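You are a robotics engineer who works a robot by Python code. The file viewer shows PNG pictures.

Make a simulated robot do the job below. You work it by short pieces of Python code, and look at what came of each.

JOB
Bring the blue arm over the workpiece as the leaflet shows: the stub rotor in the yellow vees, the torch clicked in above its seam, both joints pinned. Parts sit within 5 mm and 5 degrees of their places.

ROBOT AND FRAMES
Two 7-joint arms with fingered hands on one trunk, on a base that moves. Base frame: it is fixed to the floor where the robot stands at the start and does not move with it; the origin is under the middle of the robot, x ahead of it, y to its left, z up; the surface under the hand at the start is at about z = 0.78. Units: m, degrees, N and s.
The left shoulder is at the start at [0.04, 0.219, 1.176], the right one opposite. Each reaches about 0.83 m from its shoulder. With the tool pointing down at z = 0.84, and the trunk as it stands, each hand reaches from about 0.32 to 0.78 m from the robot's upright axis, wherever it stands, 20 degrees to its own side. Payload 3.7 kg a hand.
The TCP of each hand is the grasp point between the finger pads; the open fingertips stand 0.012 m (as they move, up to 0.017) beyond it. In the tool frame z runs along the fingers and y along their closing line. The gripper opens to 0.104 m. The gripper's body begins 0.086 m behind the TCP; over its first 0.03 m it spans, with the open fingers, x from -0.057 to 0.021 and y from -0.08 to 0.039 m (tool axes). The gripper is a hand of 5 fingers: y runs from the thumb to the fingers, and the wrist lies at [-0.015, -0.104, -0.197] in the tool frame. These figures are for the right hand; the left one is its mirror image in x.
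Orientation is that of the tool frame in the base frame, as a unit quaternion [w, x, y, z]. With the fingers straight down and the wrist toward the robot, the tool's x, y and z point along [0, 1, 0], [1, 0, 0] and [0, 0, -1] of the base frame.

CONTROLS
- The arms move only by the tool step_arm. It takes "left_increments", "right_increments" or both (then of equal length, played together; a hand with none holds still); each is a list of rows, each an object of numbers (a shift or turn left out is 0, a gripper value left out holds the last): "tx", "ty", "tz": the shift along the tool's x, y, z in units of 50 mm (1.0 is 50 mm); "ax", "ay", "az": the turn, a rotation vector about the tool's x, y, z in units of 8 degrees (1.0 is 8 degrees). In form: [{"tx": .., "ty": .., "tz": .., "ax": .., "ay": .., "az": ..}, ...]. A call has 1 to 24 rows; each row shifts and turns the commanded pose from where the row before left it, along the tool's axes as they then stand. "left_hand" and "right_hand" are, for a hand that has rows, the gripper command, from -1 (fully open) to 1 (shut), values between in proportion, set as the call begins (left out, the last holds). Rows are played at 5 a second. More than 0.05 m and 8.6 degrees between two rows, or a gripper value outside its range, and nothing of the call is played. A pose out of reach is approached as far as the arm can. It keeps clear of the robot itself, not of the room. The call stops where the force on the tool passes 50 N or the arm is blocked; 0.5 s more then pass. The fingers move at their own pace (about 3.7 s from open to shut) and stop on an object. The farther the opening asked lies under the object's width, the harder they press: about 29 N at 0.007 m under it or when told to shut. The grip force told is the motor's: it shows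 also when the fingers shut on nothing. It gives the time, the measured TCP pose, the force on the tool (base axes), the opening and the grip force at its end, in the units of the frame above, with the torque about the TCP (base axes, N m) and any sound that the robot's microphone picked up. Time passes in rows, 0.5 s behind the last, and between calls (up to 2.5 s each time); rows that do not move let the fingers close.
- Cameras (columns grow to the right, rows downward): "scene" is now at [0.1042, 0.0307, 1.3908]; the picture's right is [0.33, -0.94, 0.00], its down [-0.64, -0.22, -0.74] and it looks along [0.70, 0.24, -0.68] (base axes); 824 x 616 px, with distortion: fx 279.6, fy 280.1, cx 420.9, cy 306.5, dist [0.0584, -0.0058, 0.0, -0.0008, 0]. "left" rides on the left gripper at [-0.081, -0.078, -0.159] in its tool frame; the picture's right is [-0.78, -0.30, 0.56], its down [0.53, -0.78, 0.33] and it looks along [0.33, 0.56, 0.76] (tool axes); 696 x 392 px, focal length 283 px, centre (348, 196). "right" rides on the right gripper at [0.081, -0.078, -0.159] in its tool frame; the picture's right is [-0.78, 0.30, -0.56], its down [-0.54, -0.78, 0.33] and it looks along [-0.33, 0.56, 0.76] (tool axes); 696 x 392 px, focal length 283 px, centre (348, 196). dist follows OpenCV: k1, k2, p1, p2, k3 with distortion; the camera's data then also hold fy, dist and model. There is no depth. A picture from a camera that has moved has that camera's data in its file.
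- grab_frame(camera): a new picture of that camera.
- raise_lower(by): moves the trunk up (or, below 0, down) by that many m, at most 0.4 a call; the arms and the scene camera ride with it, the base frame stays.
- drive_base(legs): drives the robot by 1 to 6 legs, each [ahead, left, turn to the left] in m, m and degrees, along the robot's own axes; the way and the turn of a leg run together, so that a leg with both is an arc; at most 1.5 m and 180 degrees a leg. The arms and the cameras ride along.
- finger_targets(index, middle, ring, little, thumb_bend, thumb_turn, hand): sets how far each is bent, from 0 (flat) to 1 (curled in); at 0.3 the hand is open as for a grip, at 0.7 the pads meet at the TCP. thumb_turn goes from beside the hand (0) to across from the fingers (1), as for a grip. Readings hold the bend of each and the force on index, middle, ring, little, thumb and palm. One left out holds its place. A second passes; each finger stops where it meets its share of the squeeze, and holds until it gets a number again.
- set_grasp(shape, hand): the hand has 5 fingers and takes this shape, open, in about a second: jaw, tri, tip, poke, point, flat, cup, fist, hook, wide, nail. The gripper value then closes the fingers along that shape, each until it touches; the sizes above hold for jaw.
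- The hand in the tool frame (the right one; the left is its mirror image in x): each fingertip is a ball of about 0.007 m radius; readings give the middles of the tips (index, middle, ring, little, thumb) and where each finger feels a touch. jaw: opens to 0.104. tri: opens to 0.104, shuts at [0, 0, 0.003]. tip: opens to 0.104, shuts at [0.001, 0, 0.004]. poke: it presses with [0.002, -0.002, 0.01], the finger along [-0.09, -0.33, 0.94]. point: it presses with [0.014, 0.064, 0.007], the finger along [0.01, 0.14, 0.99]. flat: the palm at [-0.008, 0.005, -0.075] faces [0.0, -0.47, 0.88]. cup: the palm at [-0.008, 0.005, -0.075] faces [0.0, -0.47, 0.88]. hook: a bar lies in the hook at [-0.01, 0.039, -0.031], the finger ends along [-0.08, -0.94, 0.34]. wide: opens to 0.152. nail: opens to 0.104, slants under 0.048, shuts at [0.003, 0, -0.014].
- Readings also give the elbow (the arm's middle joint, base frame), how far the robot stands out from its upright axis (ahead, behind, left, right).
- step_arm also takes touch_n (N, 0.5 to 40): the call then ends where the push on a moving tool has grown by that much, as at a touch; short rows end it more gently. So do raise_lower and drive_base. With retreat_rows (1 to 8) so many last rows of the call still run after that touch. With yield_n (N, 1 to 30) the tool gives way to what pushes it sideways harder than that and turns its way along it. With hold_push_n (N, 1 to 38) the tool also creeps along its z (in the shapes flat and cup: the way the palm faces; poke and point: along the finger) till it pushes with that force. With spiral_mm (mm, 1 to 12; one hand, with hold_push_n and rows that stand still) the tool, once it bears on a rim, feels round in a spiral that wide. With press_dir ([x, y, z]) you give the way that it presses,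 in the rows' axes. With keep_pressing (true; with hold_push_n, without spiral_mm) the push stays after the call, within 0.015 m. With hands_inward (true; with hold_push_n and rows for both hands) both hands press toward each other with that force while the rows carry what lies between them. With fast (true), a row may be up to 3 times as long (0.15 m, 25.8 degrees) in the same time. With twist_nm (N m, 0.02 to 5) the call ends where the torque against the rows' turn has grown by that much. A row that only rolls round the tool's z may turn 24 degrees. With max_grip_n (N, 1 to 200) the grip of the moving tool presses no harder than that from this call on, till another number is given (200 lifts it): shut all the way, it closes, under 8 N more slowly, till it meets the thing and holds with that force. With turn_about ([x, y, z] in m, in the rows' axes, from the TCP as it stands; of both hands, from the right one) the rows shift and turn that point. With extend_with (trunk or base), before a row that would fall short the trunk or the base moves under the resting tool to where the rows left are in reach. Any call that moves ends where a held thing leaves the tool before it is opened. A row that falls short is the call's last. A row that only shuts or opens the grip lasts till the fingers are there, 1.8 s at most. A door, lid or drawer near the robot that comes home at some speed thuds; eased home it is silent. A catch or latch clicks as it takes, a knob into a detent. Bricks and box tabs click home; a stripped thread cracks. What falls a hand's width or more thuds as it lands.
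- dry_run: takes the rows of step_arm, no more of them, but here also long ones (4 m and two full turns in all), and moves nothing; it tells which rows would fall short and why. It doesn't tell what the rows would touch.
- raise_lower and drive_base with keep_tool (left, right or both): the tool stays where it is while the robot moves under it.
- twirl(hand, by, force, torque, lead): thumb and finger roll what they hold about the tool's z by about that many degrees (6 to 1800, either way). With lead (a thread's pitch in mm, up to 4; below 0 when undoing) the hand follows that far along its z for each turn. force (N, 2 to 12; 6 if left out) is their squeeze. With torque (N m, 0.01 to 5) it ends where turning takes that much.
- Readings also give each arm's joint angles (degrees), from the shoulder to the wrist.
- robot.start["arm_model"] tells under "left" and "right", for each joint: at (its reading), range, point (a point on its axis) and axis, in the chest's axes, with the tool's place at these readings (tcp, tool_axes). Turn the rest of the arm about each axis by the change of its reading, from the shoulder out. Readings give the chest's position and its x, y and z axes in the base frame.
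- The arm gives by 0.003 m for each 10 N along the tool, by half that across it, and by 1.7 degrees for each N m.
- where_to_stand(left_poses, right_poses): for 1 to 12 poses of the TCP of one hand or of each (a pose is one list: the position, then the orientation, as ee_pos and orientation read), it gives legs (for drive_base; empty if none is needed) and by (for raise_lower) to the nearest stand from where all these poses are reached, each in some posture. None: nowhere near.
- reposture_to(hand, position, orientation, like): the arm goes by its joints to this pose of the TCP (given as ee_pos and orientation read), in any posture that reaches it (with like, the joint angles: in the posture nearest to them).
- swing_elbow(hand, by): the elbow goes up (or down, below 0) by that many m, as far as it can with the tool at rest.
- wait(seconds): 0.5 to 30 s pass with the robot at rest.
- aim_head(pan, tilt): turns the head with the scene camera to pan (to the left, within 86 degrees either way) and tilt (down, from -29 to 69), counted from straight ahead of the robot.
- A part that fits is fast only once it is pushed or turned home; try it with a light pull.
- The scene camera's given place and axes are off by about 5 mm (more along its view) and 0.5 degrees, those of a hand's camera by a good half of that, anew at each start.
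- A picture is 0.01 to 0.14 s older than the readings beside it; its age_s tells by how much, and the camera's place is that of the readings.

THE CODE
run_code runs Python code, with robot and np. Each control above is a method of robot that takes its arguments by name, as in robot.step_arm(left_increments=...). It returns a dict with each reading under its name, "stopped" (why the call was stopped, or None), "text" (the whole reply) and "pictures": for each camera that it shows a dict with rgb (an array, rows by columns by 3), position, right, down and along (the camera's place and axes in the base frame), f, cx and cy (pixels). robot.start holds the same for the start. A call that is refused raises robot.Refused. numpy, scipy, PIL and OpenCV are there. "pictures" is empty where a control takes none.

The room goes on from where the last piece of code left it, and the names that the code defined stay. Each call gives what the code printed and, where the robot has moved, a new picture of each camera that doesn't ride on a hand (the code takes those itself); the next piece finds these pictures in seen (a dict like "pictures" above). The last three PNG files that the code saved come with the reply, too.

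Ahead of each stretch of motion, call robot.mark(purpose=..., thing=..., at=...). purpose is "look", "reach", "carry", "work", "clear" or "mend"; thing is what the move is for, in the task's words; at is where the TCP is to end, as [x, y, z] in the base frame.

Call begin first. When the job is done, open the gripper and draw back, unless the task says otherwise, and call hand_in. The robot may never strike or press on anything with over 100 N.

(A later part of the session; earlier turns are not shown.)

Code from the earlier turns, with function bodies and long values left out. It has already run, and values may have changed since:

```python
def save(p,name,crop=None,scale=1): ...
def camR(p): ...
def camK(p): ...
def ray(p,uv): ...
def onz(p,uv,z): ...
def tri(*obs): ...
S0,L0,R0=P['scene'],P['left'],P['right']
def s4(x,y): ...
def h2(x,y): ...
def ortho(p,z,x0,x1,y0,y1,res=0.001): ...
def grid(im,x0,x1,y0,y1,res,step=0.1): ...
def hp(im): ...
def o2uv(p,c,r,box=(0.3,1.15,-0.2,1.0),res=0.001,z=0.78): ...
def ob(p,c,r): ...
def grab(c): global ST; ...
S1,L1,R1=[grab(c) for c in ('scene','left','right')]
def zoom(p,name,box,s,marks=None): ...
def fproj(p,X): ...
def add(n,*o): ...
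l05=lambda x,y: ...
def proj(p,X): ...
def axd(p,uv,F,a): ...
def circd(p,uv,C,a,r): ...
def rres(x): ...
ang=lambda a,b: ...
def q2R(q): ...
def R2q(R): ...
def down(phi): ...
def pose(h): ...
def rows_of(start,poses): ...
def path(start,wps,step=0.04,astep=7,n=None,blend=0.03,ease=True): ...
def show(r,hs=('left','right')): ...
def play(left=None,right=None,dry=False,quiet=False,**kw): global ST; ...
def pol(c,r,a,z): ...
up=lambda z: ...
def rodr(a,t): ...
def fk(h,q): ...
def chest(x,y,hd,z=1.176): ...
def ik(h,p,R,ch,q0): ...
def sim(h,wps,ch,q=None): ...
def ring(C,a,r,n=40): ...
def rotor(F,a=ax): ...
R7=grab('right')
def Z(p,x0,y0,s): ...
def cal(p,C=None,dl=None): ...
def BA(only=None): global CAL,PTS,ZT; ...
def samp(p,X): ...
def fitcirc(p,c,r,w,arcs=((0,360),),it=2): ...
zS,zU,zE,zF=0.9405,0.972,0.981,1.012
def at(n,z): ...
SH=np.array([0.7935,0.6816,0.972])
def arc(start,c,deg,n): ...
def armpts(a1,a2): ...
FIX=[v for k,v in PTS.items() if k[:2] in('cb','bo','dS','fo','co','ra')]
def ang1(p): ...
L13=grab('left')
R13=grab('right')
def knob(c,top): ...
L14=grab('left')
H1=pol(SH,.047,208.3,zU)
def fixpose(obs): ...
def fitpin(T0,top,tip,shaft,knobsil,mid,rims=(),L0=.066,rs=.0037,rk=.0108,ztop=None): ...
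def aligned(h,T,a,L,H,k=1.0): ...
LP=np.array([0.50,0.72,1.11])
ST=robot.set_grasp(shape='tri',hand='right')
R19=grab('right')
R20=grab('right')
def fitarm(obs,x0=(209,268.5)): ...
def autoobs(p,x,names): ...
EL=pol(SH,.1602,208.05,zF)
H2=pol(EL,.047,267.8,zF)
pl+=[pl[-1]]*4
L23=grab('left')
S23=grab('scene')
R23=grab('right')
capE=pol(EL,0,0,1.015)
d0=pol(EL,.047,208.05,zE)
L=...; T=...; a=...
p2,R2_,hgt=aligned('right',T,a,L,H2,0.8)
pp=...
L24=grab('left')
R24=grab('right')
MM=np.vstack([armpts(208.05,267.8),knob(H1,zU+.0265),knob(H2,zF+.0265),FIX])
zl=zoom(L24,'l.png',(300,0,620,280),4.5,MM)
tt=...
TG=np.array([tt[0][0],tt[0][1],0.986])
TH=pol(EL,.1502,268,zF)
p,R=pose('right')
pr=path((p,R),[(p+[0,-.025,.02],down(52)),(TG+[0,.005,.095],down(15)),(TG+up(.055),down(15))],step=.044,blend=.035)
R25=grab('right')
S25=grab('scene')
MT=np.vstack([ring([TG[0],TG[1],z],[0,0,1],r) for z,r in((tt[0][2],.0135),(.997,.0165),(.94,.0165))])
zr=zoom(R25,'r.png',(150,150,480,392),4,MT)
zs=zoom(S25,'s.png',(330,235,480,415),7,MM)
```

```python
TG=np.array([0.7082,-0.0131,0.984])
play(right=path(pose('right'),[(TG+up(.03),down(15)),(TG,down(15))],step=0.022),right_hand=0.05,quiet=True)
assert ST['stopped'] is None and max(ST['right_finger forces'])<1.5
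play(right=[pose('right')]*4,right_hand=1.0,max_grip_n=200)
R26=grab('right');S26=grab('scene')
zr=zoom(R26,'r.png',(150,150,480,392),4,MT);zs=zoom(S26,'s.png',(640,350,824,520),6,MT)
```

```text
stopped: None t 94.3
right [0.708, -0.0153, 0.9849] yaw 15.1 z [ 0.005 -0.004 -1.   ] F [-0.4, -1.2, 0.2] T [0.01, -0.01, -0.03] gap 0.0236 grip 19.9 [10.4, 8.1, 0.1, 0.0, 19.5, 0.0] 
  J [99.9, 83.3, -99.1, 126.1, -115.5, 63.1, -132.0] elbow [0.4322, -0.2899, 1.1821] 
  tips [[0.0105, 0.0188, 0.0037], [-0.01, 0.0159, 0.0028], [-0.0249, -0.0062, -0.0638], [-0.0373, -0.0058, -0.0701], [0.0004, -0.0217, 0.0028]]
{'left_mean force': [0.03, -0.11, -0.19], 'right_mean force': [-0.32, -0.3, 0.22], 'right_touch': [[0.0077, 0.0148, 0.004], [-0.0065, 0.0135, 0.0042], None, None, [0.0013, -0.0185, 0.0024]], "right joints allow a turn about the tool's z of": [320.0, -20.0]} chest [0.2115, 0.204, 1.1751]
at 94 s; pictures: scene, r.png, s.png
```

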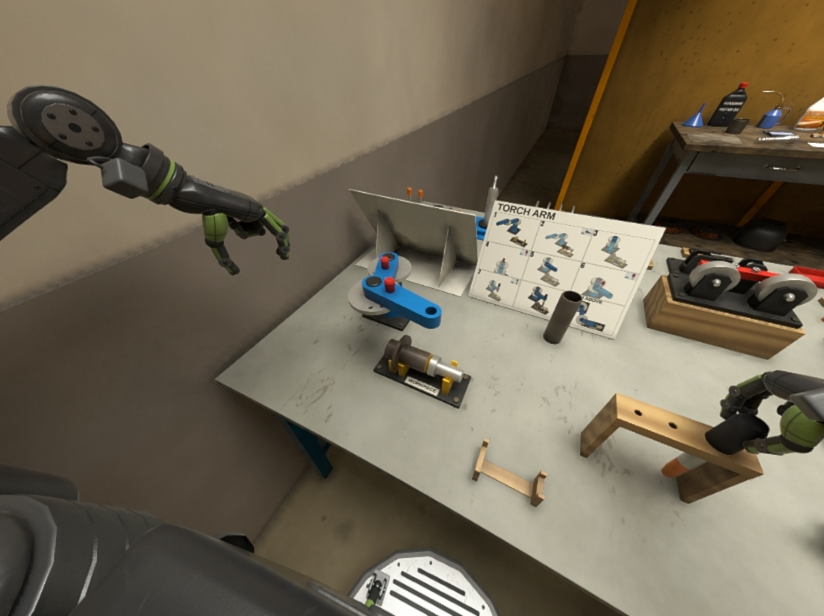

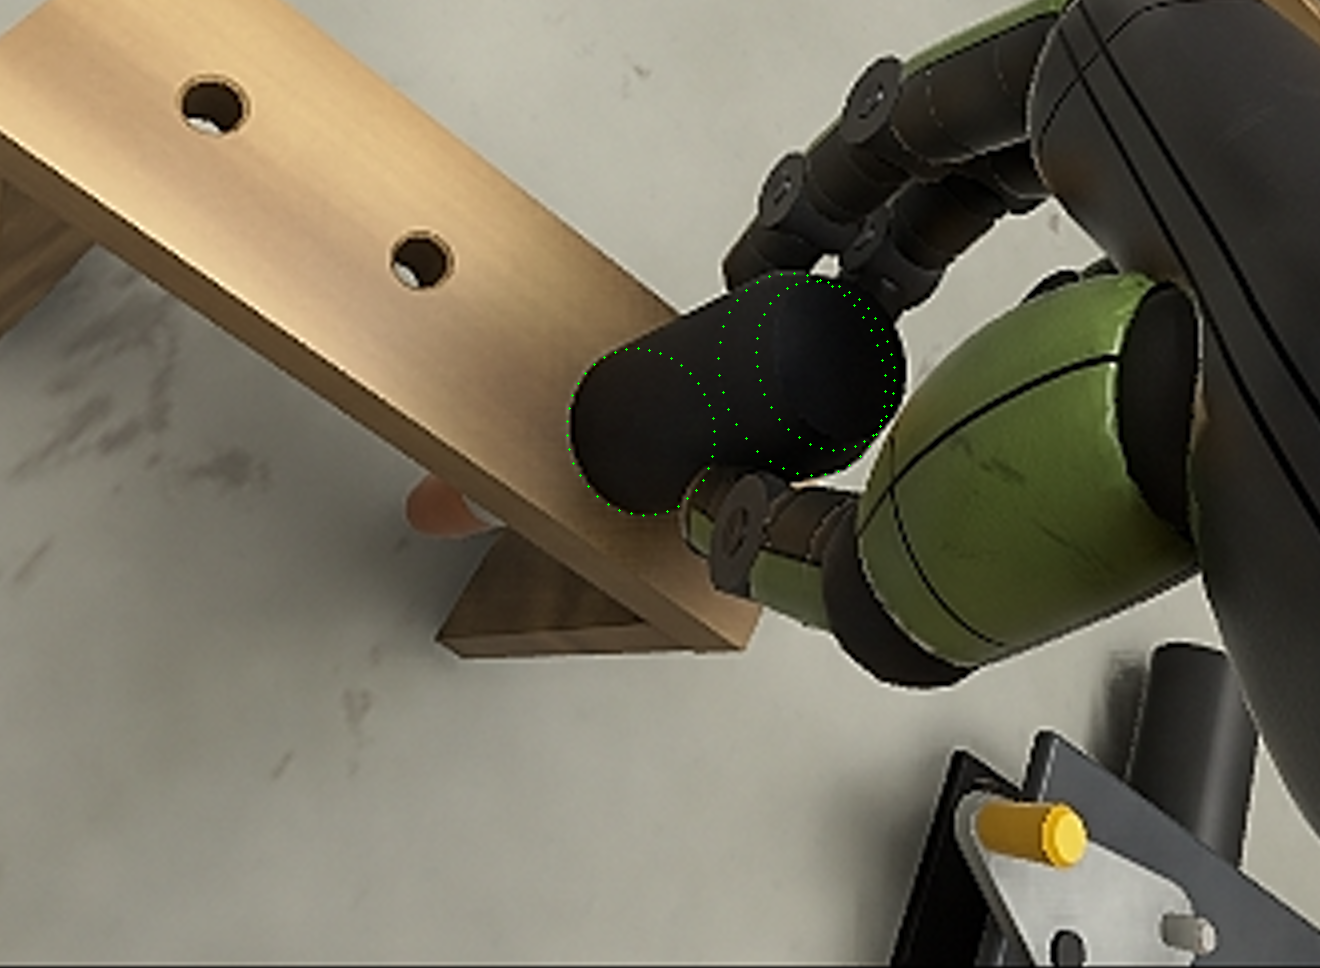

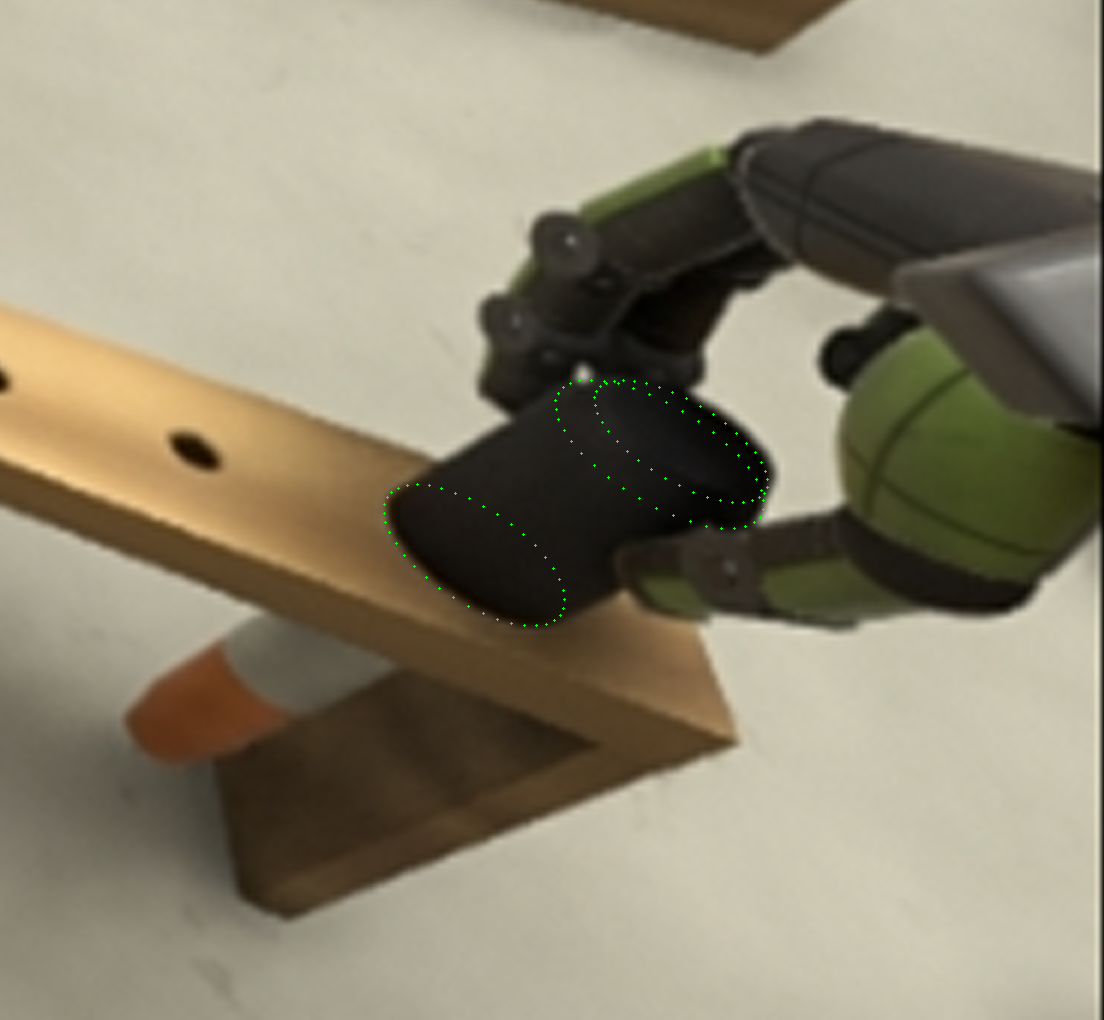

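```python
robot.mark(purpose="carry",thing="torch",at=(TH+up(.045)).tolist())
p,R=pose('right')
play(right=[(p+up(z),R) for z in (.006,.018,.035,.055,.078,.102,.126,.15)])
assert ST['stopped'] is None and ST['right_finger_gap']>.018 and ST['right_wrist_force'][2]>-4
p,R=pose('right')
pr=path((p,R),[(p+[0,.02,.05],R),(TH+[0,-.02,.228],down(38)),(TH+up(.203),down(38))],step=.04,blend=.04)
play(right=pr)
R27=grab('right');S27=grab('scene');L27=grab('left')
zr=zoom(R27,'r.png',(130,150,430,392),5,MM);zs=zoom(S27,'s.png',(370,170,500,340),7,MM);zl=zoom(L27,'l.png',(300,0,620,280),3,MM)
```

```text
stopped: None t 96.5
right [0.7097, -0.0159, 1.1348] yaw 15.1 z [ 0.002 -0.004 -1.   ] F [-0.3, 0.6, -3.3] T [-0.03, 0.03, -0.01] gap 0.0199 grip 29.3 [16.0, 12.9, 0.0, 0.1, 27.0, 0.0] 
  J [117.5, 76.9, -88.5, 117.4, -95.1, 83.7, -140.4] elbow [0.4554, -0.2763, 1.2185] 
  tips [[0.0105, 0.0188, 0.0037], [-0.0098, 0.0155, 0.004], [-0.0255, -0.0039, -0.0646], [-0.0378, -0.005, -0.0711], [-0.0014, -0.0221, 0.0033]]
{'right_touch': [[0.0078, 0.0153, 0.0038], [-0.0064, 0.0135, 0.0042], None, None, [-0.0003, -0.0165, 0.0031]], "right joints allow a turn about the tool's z of": [150.0, -20.0]} chest [0.2125, 0.2036, 1.1765]
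stopped: None t 100.5
right [0.6481, 0.4585, 1.2153] yaw 37.5 z [ 0.002 -0.001 -1.   ] F [-0.5, 0.4, -2.7] T [-0.05, -0.03, 0.01] gap 0.0201 grip 28.4 [15.4, 12.5, 0.0, 0.0, 27.6, 0.0] 
  J [121.8, -1.7, -86.3, 70.5, -89.7, 79.0, -127.6] elbow [0.5567, 0.0943, 1.3407] 
  tips [[0.0105, 0.0188, 0.0037], [-0.0098, 0.0155, 0.004], [-0.0255, -0.0039, -0.0646], [-0.0378, -0.005, -0.0711], [-0.0014, -0.0221, 0.0033]]
{'right_touch': [[0.0078, 0.0156, 0.0042], [-0.0072, 0.0134, 0.0046], None, None, [0.0001, -0.0164, 0.003]], "right joints allow a turn about the tool's z of": [40.0, -30.0]} chest [0.213, 0.2075, 1.1745]
at 101 s; pictures: scene, r.png, s.png, l.png
```

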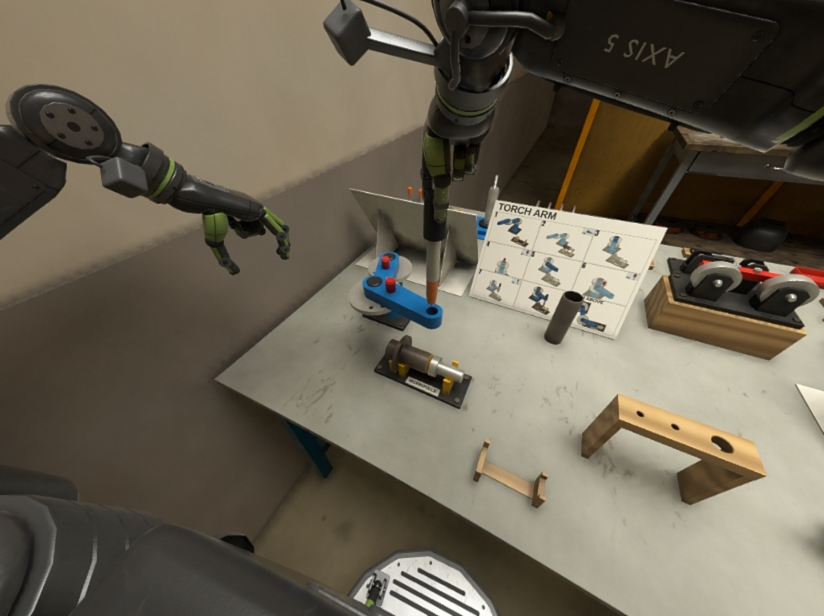

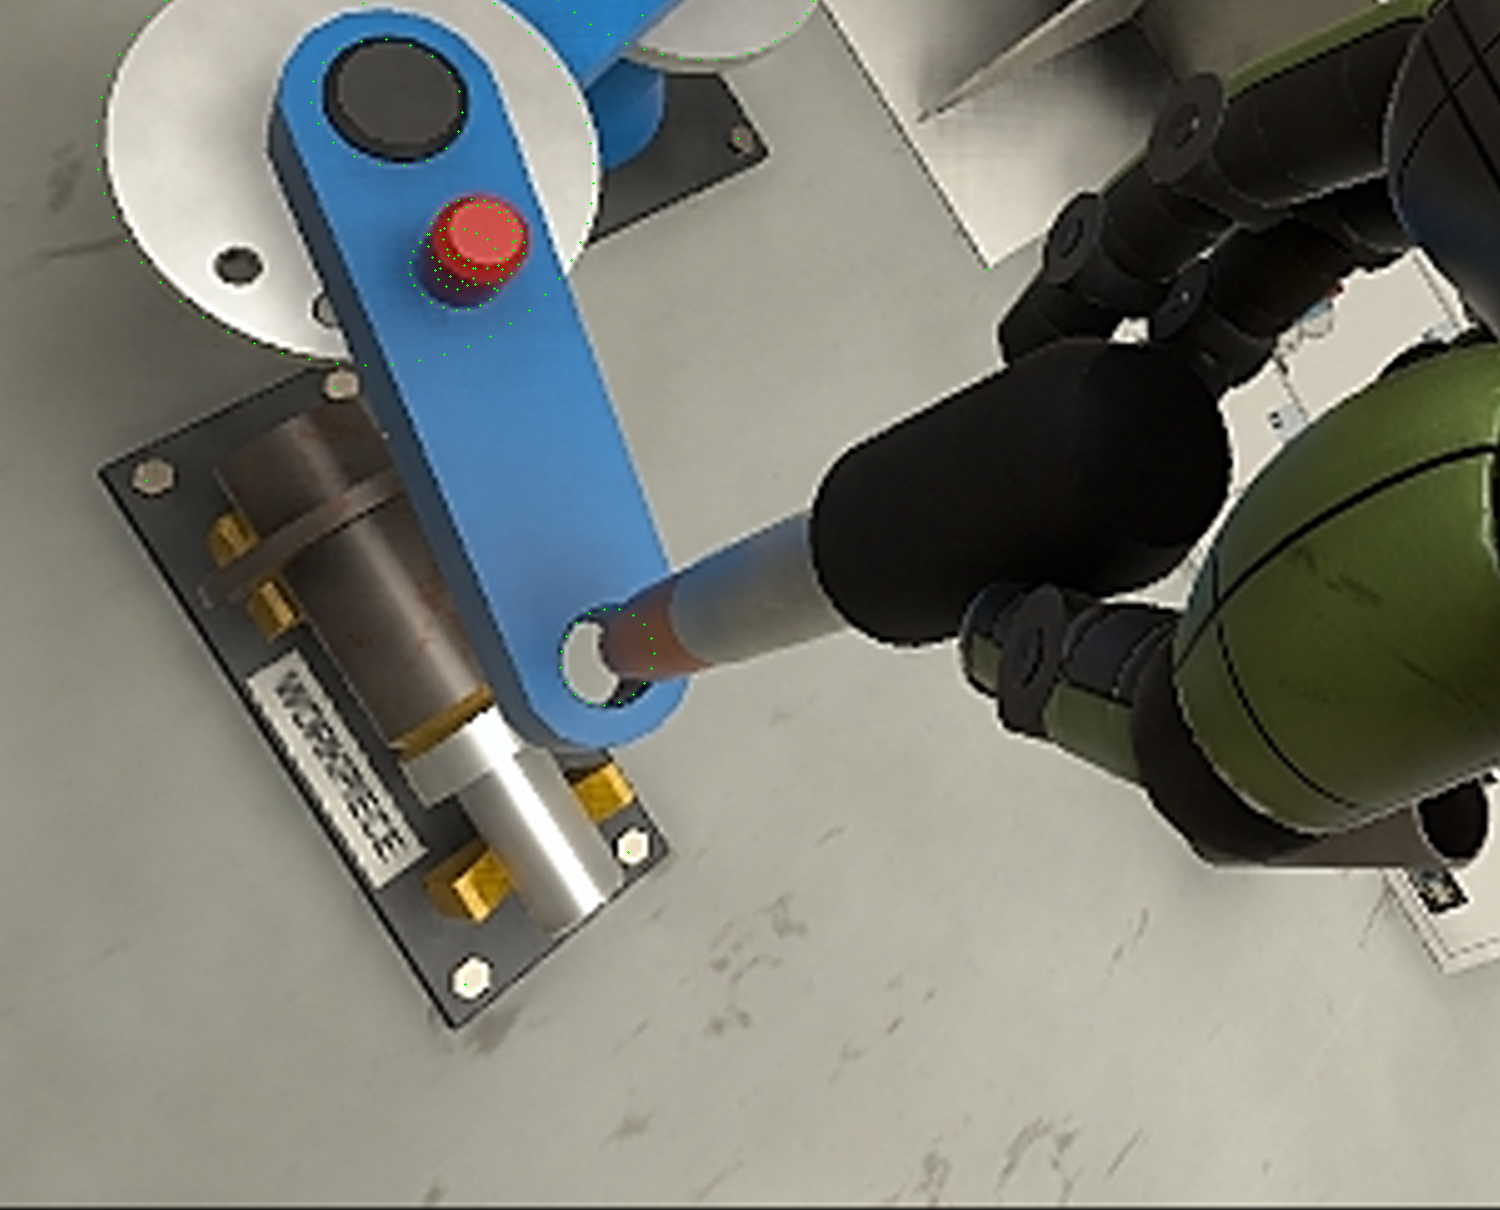

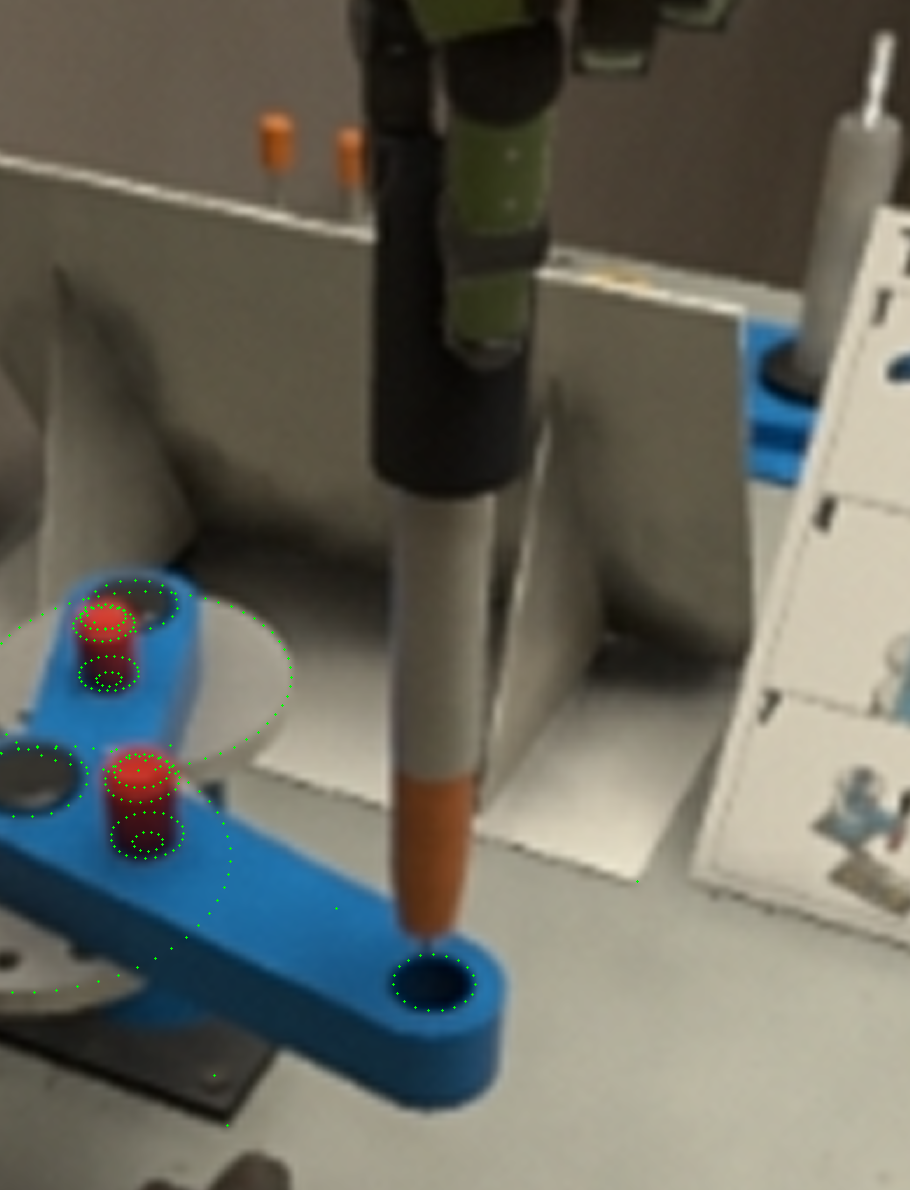

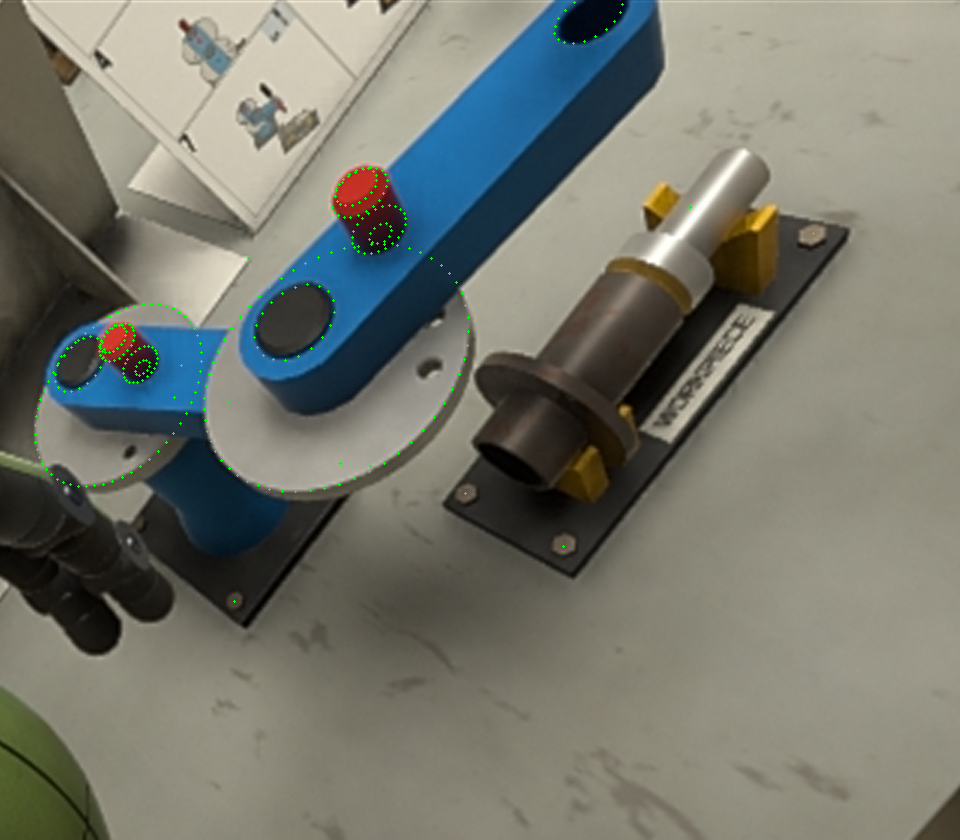

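```python
TH=pol(EL,.1502,267.9,zF)
fixpose([(TH,zr(608,657)),(TH,zr(608,657)),(capE,zr(396,98)),(PTS['bolt_FR'],zr(471,978)),(PTS['bolt_FL'],zr(153,477)),(PTS['bolt_BR'],zr(633,846)),(PTS['cbBR'],zr(742,137))])
fixpose([(TH,zs(433,983)),(TH,zs(433,983)),(PTS['foot'],zs(635,881))])
p,R=pose('right')
T,a,L=fitpin(p+up(.021),[],[zr(627,641),zs(427,925)],[zr(800,514),zr(700,566),zr(840,632),zr(730,659),zs(395,520),zs(492,520),zs(393,790),zs(474,790)],[zr(870,440),zr(990,377),zr(950,640),zr(1130,588),zs(375,300),zs(535,300),zs(372,450),zs(527,450)],[zs(427,945),zs(432,830)],L0=.2,rs=.0105,rk=.0165,ztop=p[2]+.021)
p2,R2_,hgt=aligned('right',T,a,L,TH,0.9);print(p2-p,hgt,TH)
```

```text
right [-0.1   0.31  0.08] [1.2 0.5 1.5] [ 0.6 -0.4  0.6 -0.4 -0.5  0.2 -0.4  0.3 -0.  -0.  -0.4  0.4  0.  -0.1]
scene [-0.01 -0.02 -0.04] [0.2 0.  0.2] [-0.  -0.  -0.  -0.   0.1  0.1]
top [0.6478 0.4593 1.2359] tilt deg [-1.0035 -0.591 ] tip [0.6443 0.4572 1.0348] [0.2012 0.0103 0.0165] [ 0.2  0.5  0.1 -0.   0.5 -0.8  0.9 -1.   0.7  0.2 -0.  -0.1 -0.1 -0.
  0.4 -0.6  0.   0.1  0.2  0.5 -0.  -0.  -0.1  0.   0.  -0.1]
[-0.0005 -0.0027  0.    ] 0.022783203381692152 [0.6466 0.4562 1.012 ]
at 101 s; pictures: none, as the robot has not moved
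```

```python
play(right=[(p+(p2-p)*.7-up(.004),R2_)]+[(p2-up(z),R2_) for z in (.012,.022,.033,.045,.058,.071)])
F=np.array(ST['right_wrist_force']);assert ST['stopped'] is None and F[2]<1 and np.hypot(*F[:2])<4
p,R=pose('right')
play(right=[(p-up(z),R) for z in (.012,.028,.044,.058,.067)])
R28=grab('right');S28=grab('scene');L28=grab('left')
zr=zoom(R28,'r.png',(130,100,430,392),4,MM);zs=zoom(S28,'s.png',(340,220,490,410),6,MM);zl=zoom(L28,'l.png',(300,0,620,280),4,MM)
```

```text
stopped: None t 103.0
right [0.6472, 0.455, 1.145] yaw 38.1 z [ 0.013  0.005 -1.   ] F [0.3, 0.6, -2.3] T [-0.04, -0.02, 0.02] gap 0.0201 grip 28.9 [19.7, 13.2, 0.0, 0.0, 28.6, 0.0] 
  J [116.5, 1.1, -91.0, 81.4, -96.2, 73.3, -119.5] elbow [0.5739, 0.0815, 1.3167] 
  tips [[0.0105, 0.0188, 0.0037], [-0.0088, 0.0156, 0.0037], [-0.0255, -0.0039, -0.0646], [-0.0378, -0.005, -0.0711], [0.0003, -0.0215, 0.0032]]
{'right_touch': [[0.0085, 0.0156, 0.0037], [-0.0062, 0.0129, 0.0059], None, None, [0.0012, -0.0179, 0.0036]], "right joints allow a turn about the tool's z of": [60.0, -40.0]} chest [0.213, 0.2074, 1.1745]
stopped: None t 104.4
right [0.6471, 0.4545, 1.0767] yaw 38.1 z [ 0.013  0.005 -1.   ] F [-0.8, -0.3, -3.3] T [-0.07, 0.03, 0.0] gap 0.0201 grip 28.4 [19.7, 12.8, 0.1, 0.0, 28.7, 0.1] 
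  J [112.0, 1.7, -97.0, 87.3, -102.6, 67.7, -112.5] elbow [0.5888, 0.0796, 1.2932] 
  tips [[0.0105, 0.0188, 0.0037], [-0.0088, 0.0156, 0.0037], [-0.0255, -0.0039, -0.0646], [-0.0378, -0.005, -0.0711], [0.0003, -0.0215, 0.0032]]
{'right_touch': [[0.0083, 0.0151, 0.0036], [-0.006, 0.0124, 0.0051], None, None, [0.0004, -0.0189, 0.0034]], "right joints allow a turn about the tool's z of": [60.0, -40.0]} chest [0.213, 0.2074, 1.1747]
at 104 s; pictures: scene, r.png, s.png, l.png
```

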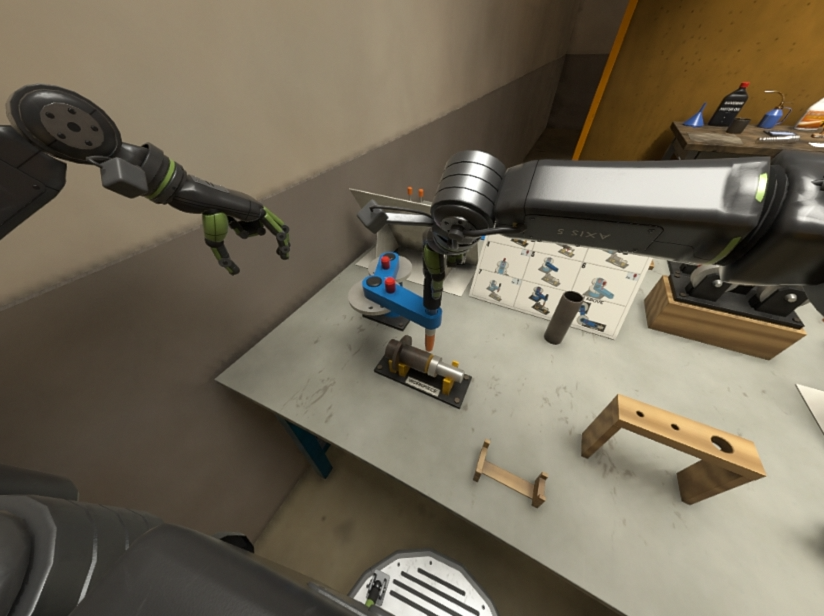

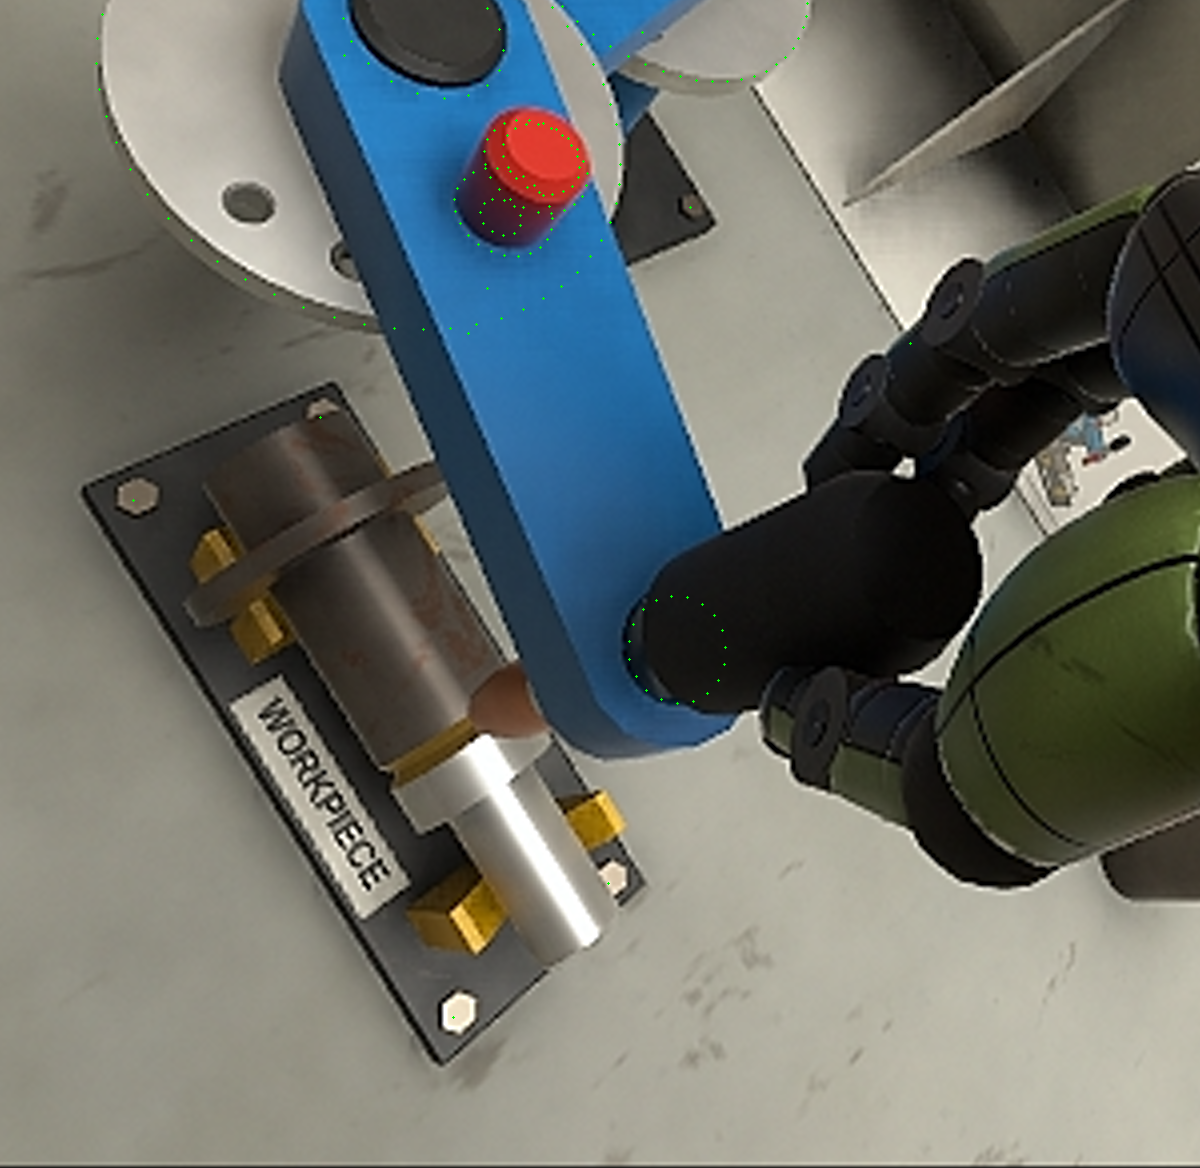

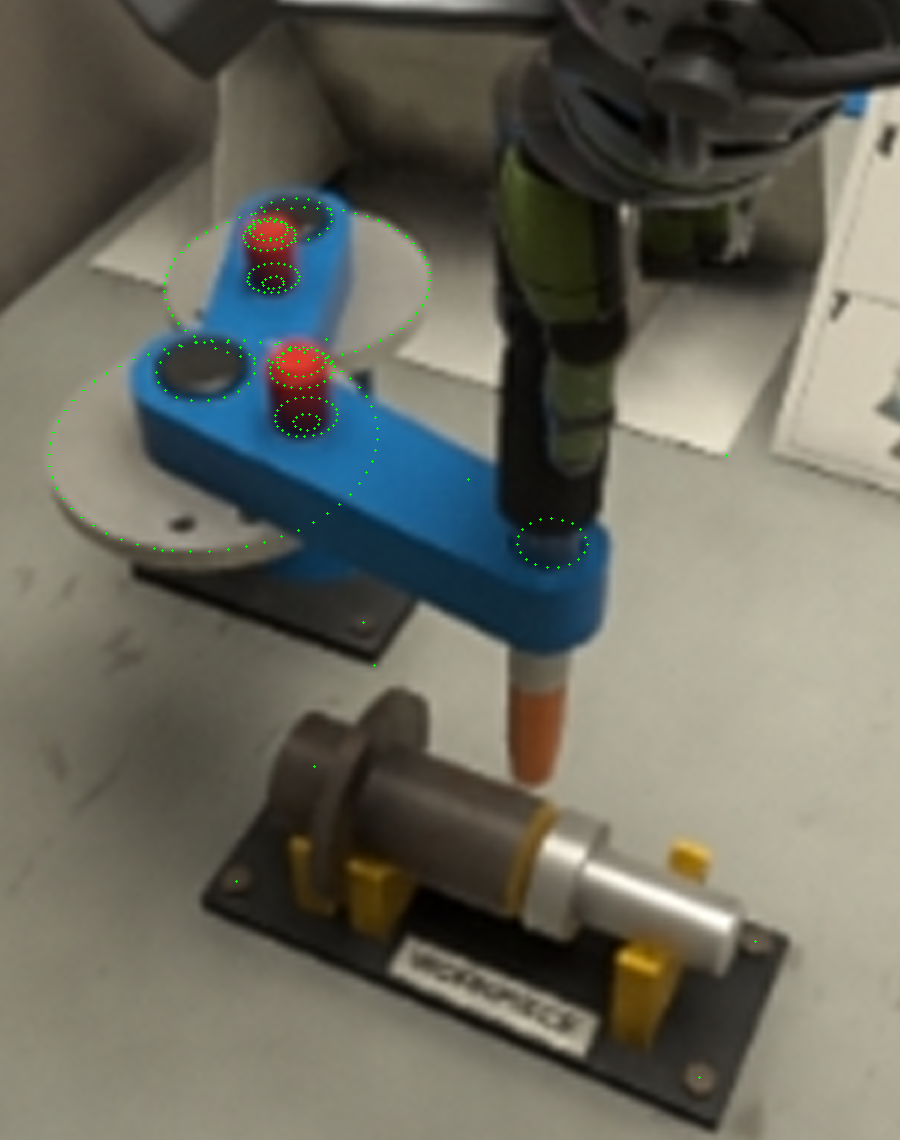

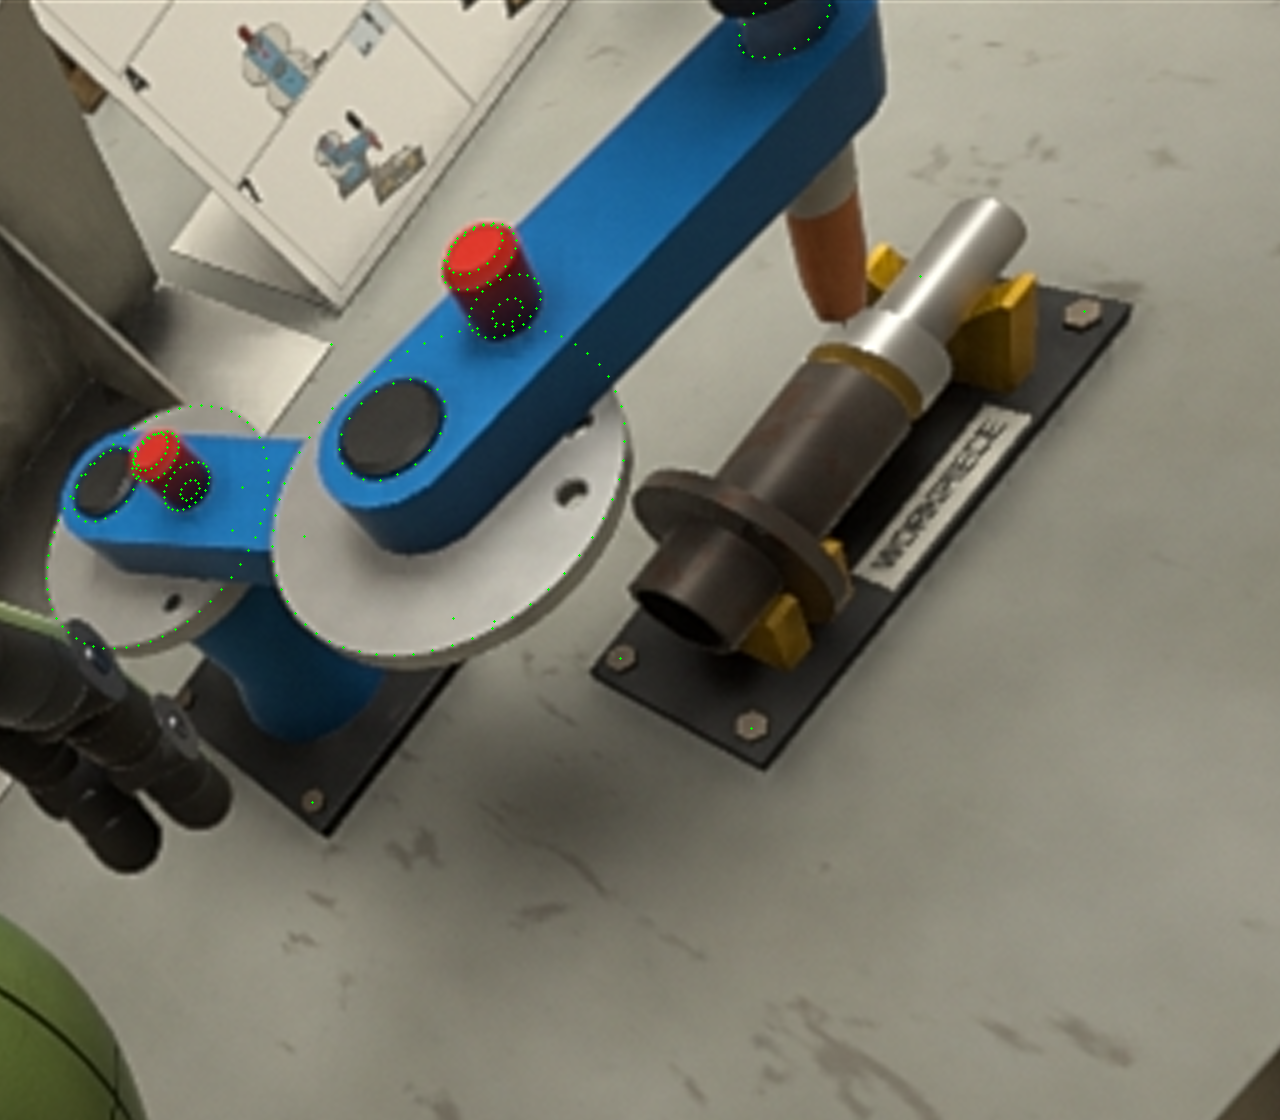

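```python
p,R=pose('right')
robot.mark(purpose="work",thing="torch",at=(p-up(.02)).tolist())
play(right=[(p-up(z),R) for z in (.005,.010,.014,.017,.020,.022,.024,.026,.028)],touch_n=22)
print([l for l in ST['text'].split('\n') if not l.startswith(('left','right'))])
R29=grab('right');S29=grab('scene');L29=grab('left')
MT=np.vstack([ring([TH[0],TH[1],z],[0,0,1],r) for z,r in((zF+.066,.0135),(zF,.0165))]+[MM])
zr=zoom(R29,'r.png',(130,100,430,392),4,MT);zs=zoom(S29,'s.png',(340,220,490,410),6,MT);zl=zoom(L29,'l.png',(400,0,620,200),6,MT)
```

```text
stopped: None t 106.4
right [0.6472, 0.4546, 1.0594] yaw 38.2 z [ 0.021  0.012 -1.   ] F [-0.5, -0.5, 12.2] T [-0.03, 0.01, 0.05] gap 0.0205 grip 28.5 [19.4, 14.5, 0.0, 0.0, 30.8, 0.0] 
  J [110.2, 1.7, -98.6, 88.4, -105.3, 66.1, -110.4] elbow [0.5891, 0.0807, 1.2802] 
  tips [[0.0089, 0.0187, 0.0036], [-0.009, 0.0156, 0.0026], [-0.0255, -0.0039, -0.0646], [-0.0378, -0.005, -0.0711], [0.0011, -0.0215, 0.003]]
{'right_touch': [[0.0067, 0.0152, 0.004], [-0.0063, 0.0131, 0.0062], None, None, [0.002, -0.0177, 0.003]], "right joints allow a turn about the tool's z of": [70.0, -40.0], 'heard': 'snap'} chest [0.2108, 0.2067, 1.1752]
['time_s: 106.4', 'trunk travel left (down, up): [-0.412, 0.059]', 'robot x, y, heading: [0.2106, 0.2027, 13.9]', 'stands out: [0.539, 0.336, 0.595, 0.274]', 'chest position: [0.2108, 0.2067, 1.1752]', 'chest axes: [[0.971, 0.2389, -0.0005], [-0.2389, 0.971, -0.0022], [0.0, 0.0023, 1.0]]', 'head pan, tilt: [19.4, 42.4]', 'heard: snap']
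at 106 s; pictures: scene, r.png, s.png, l.png
```

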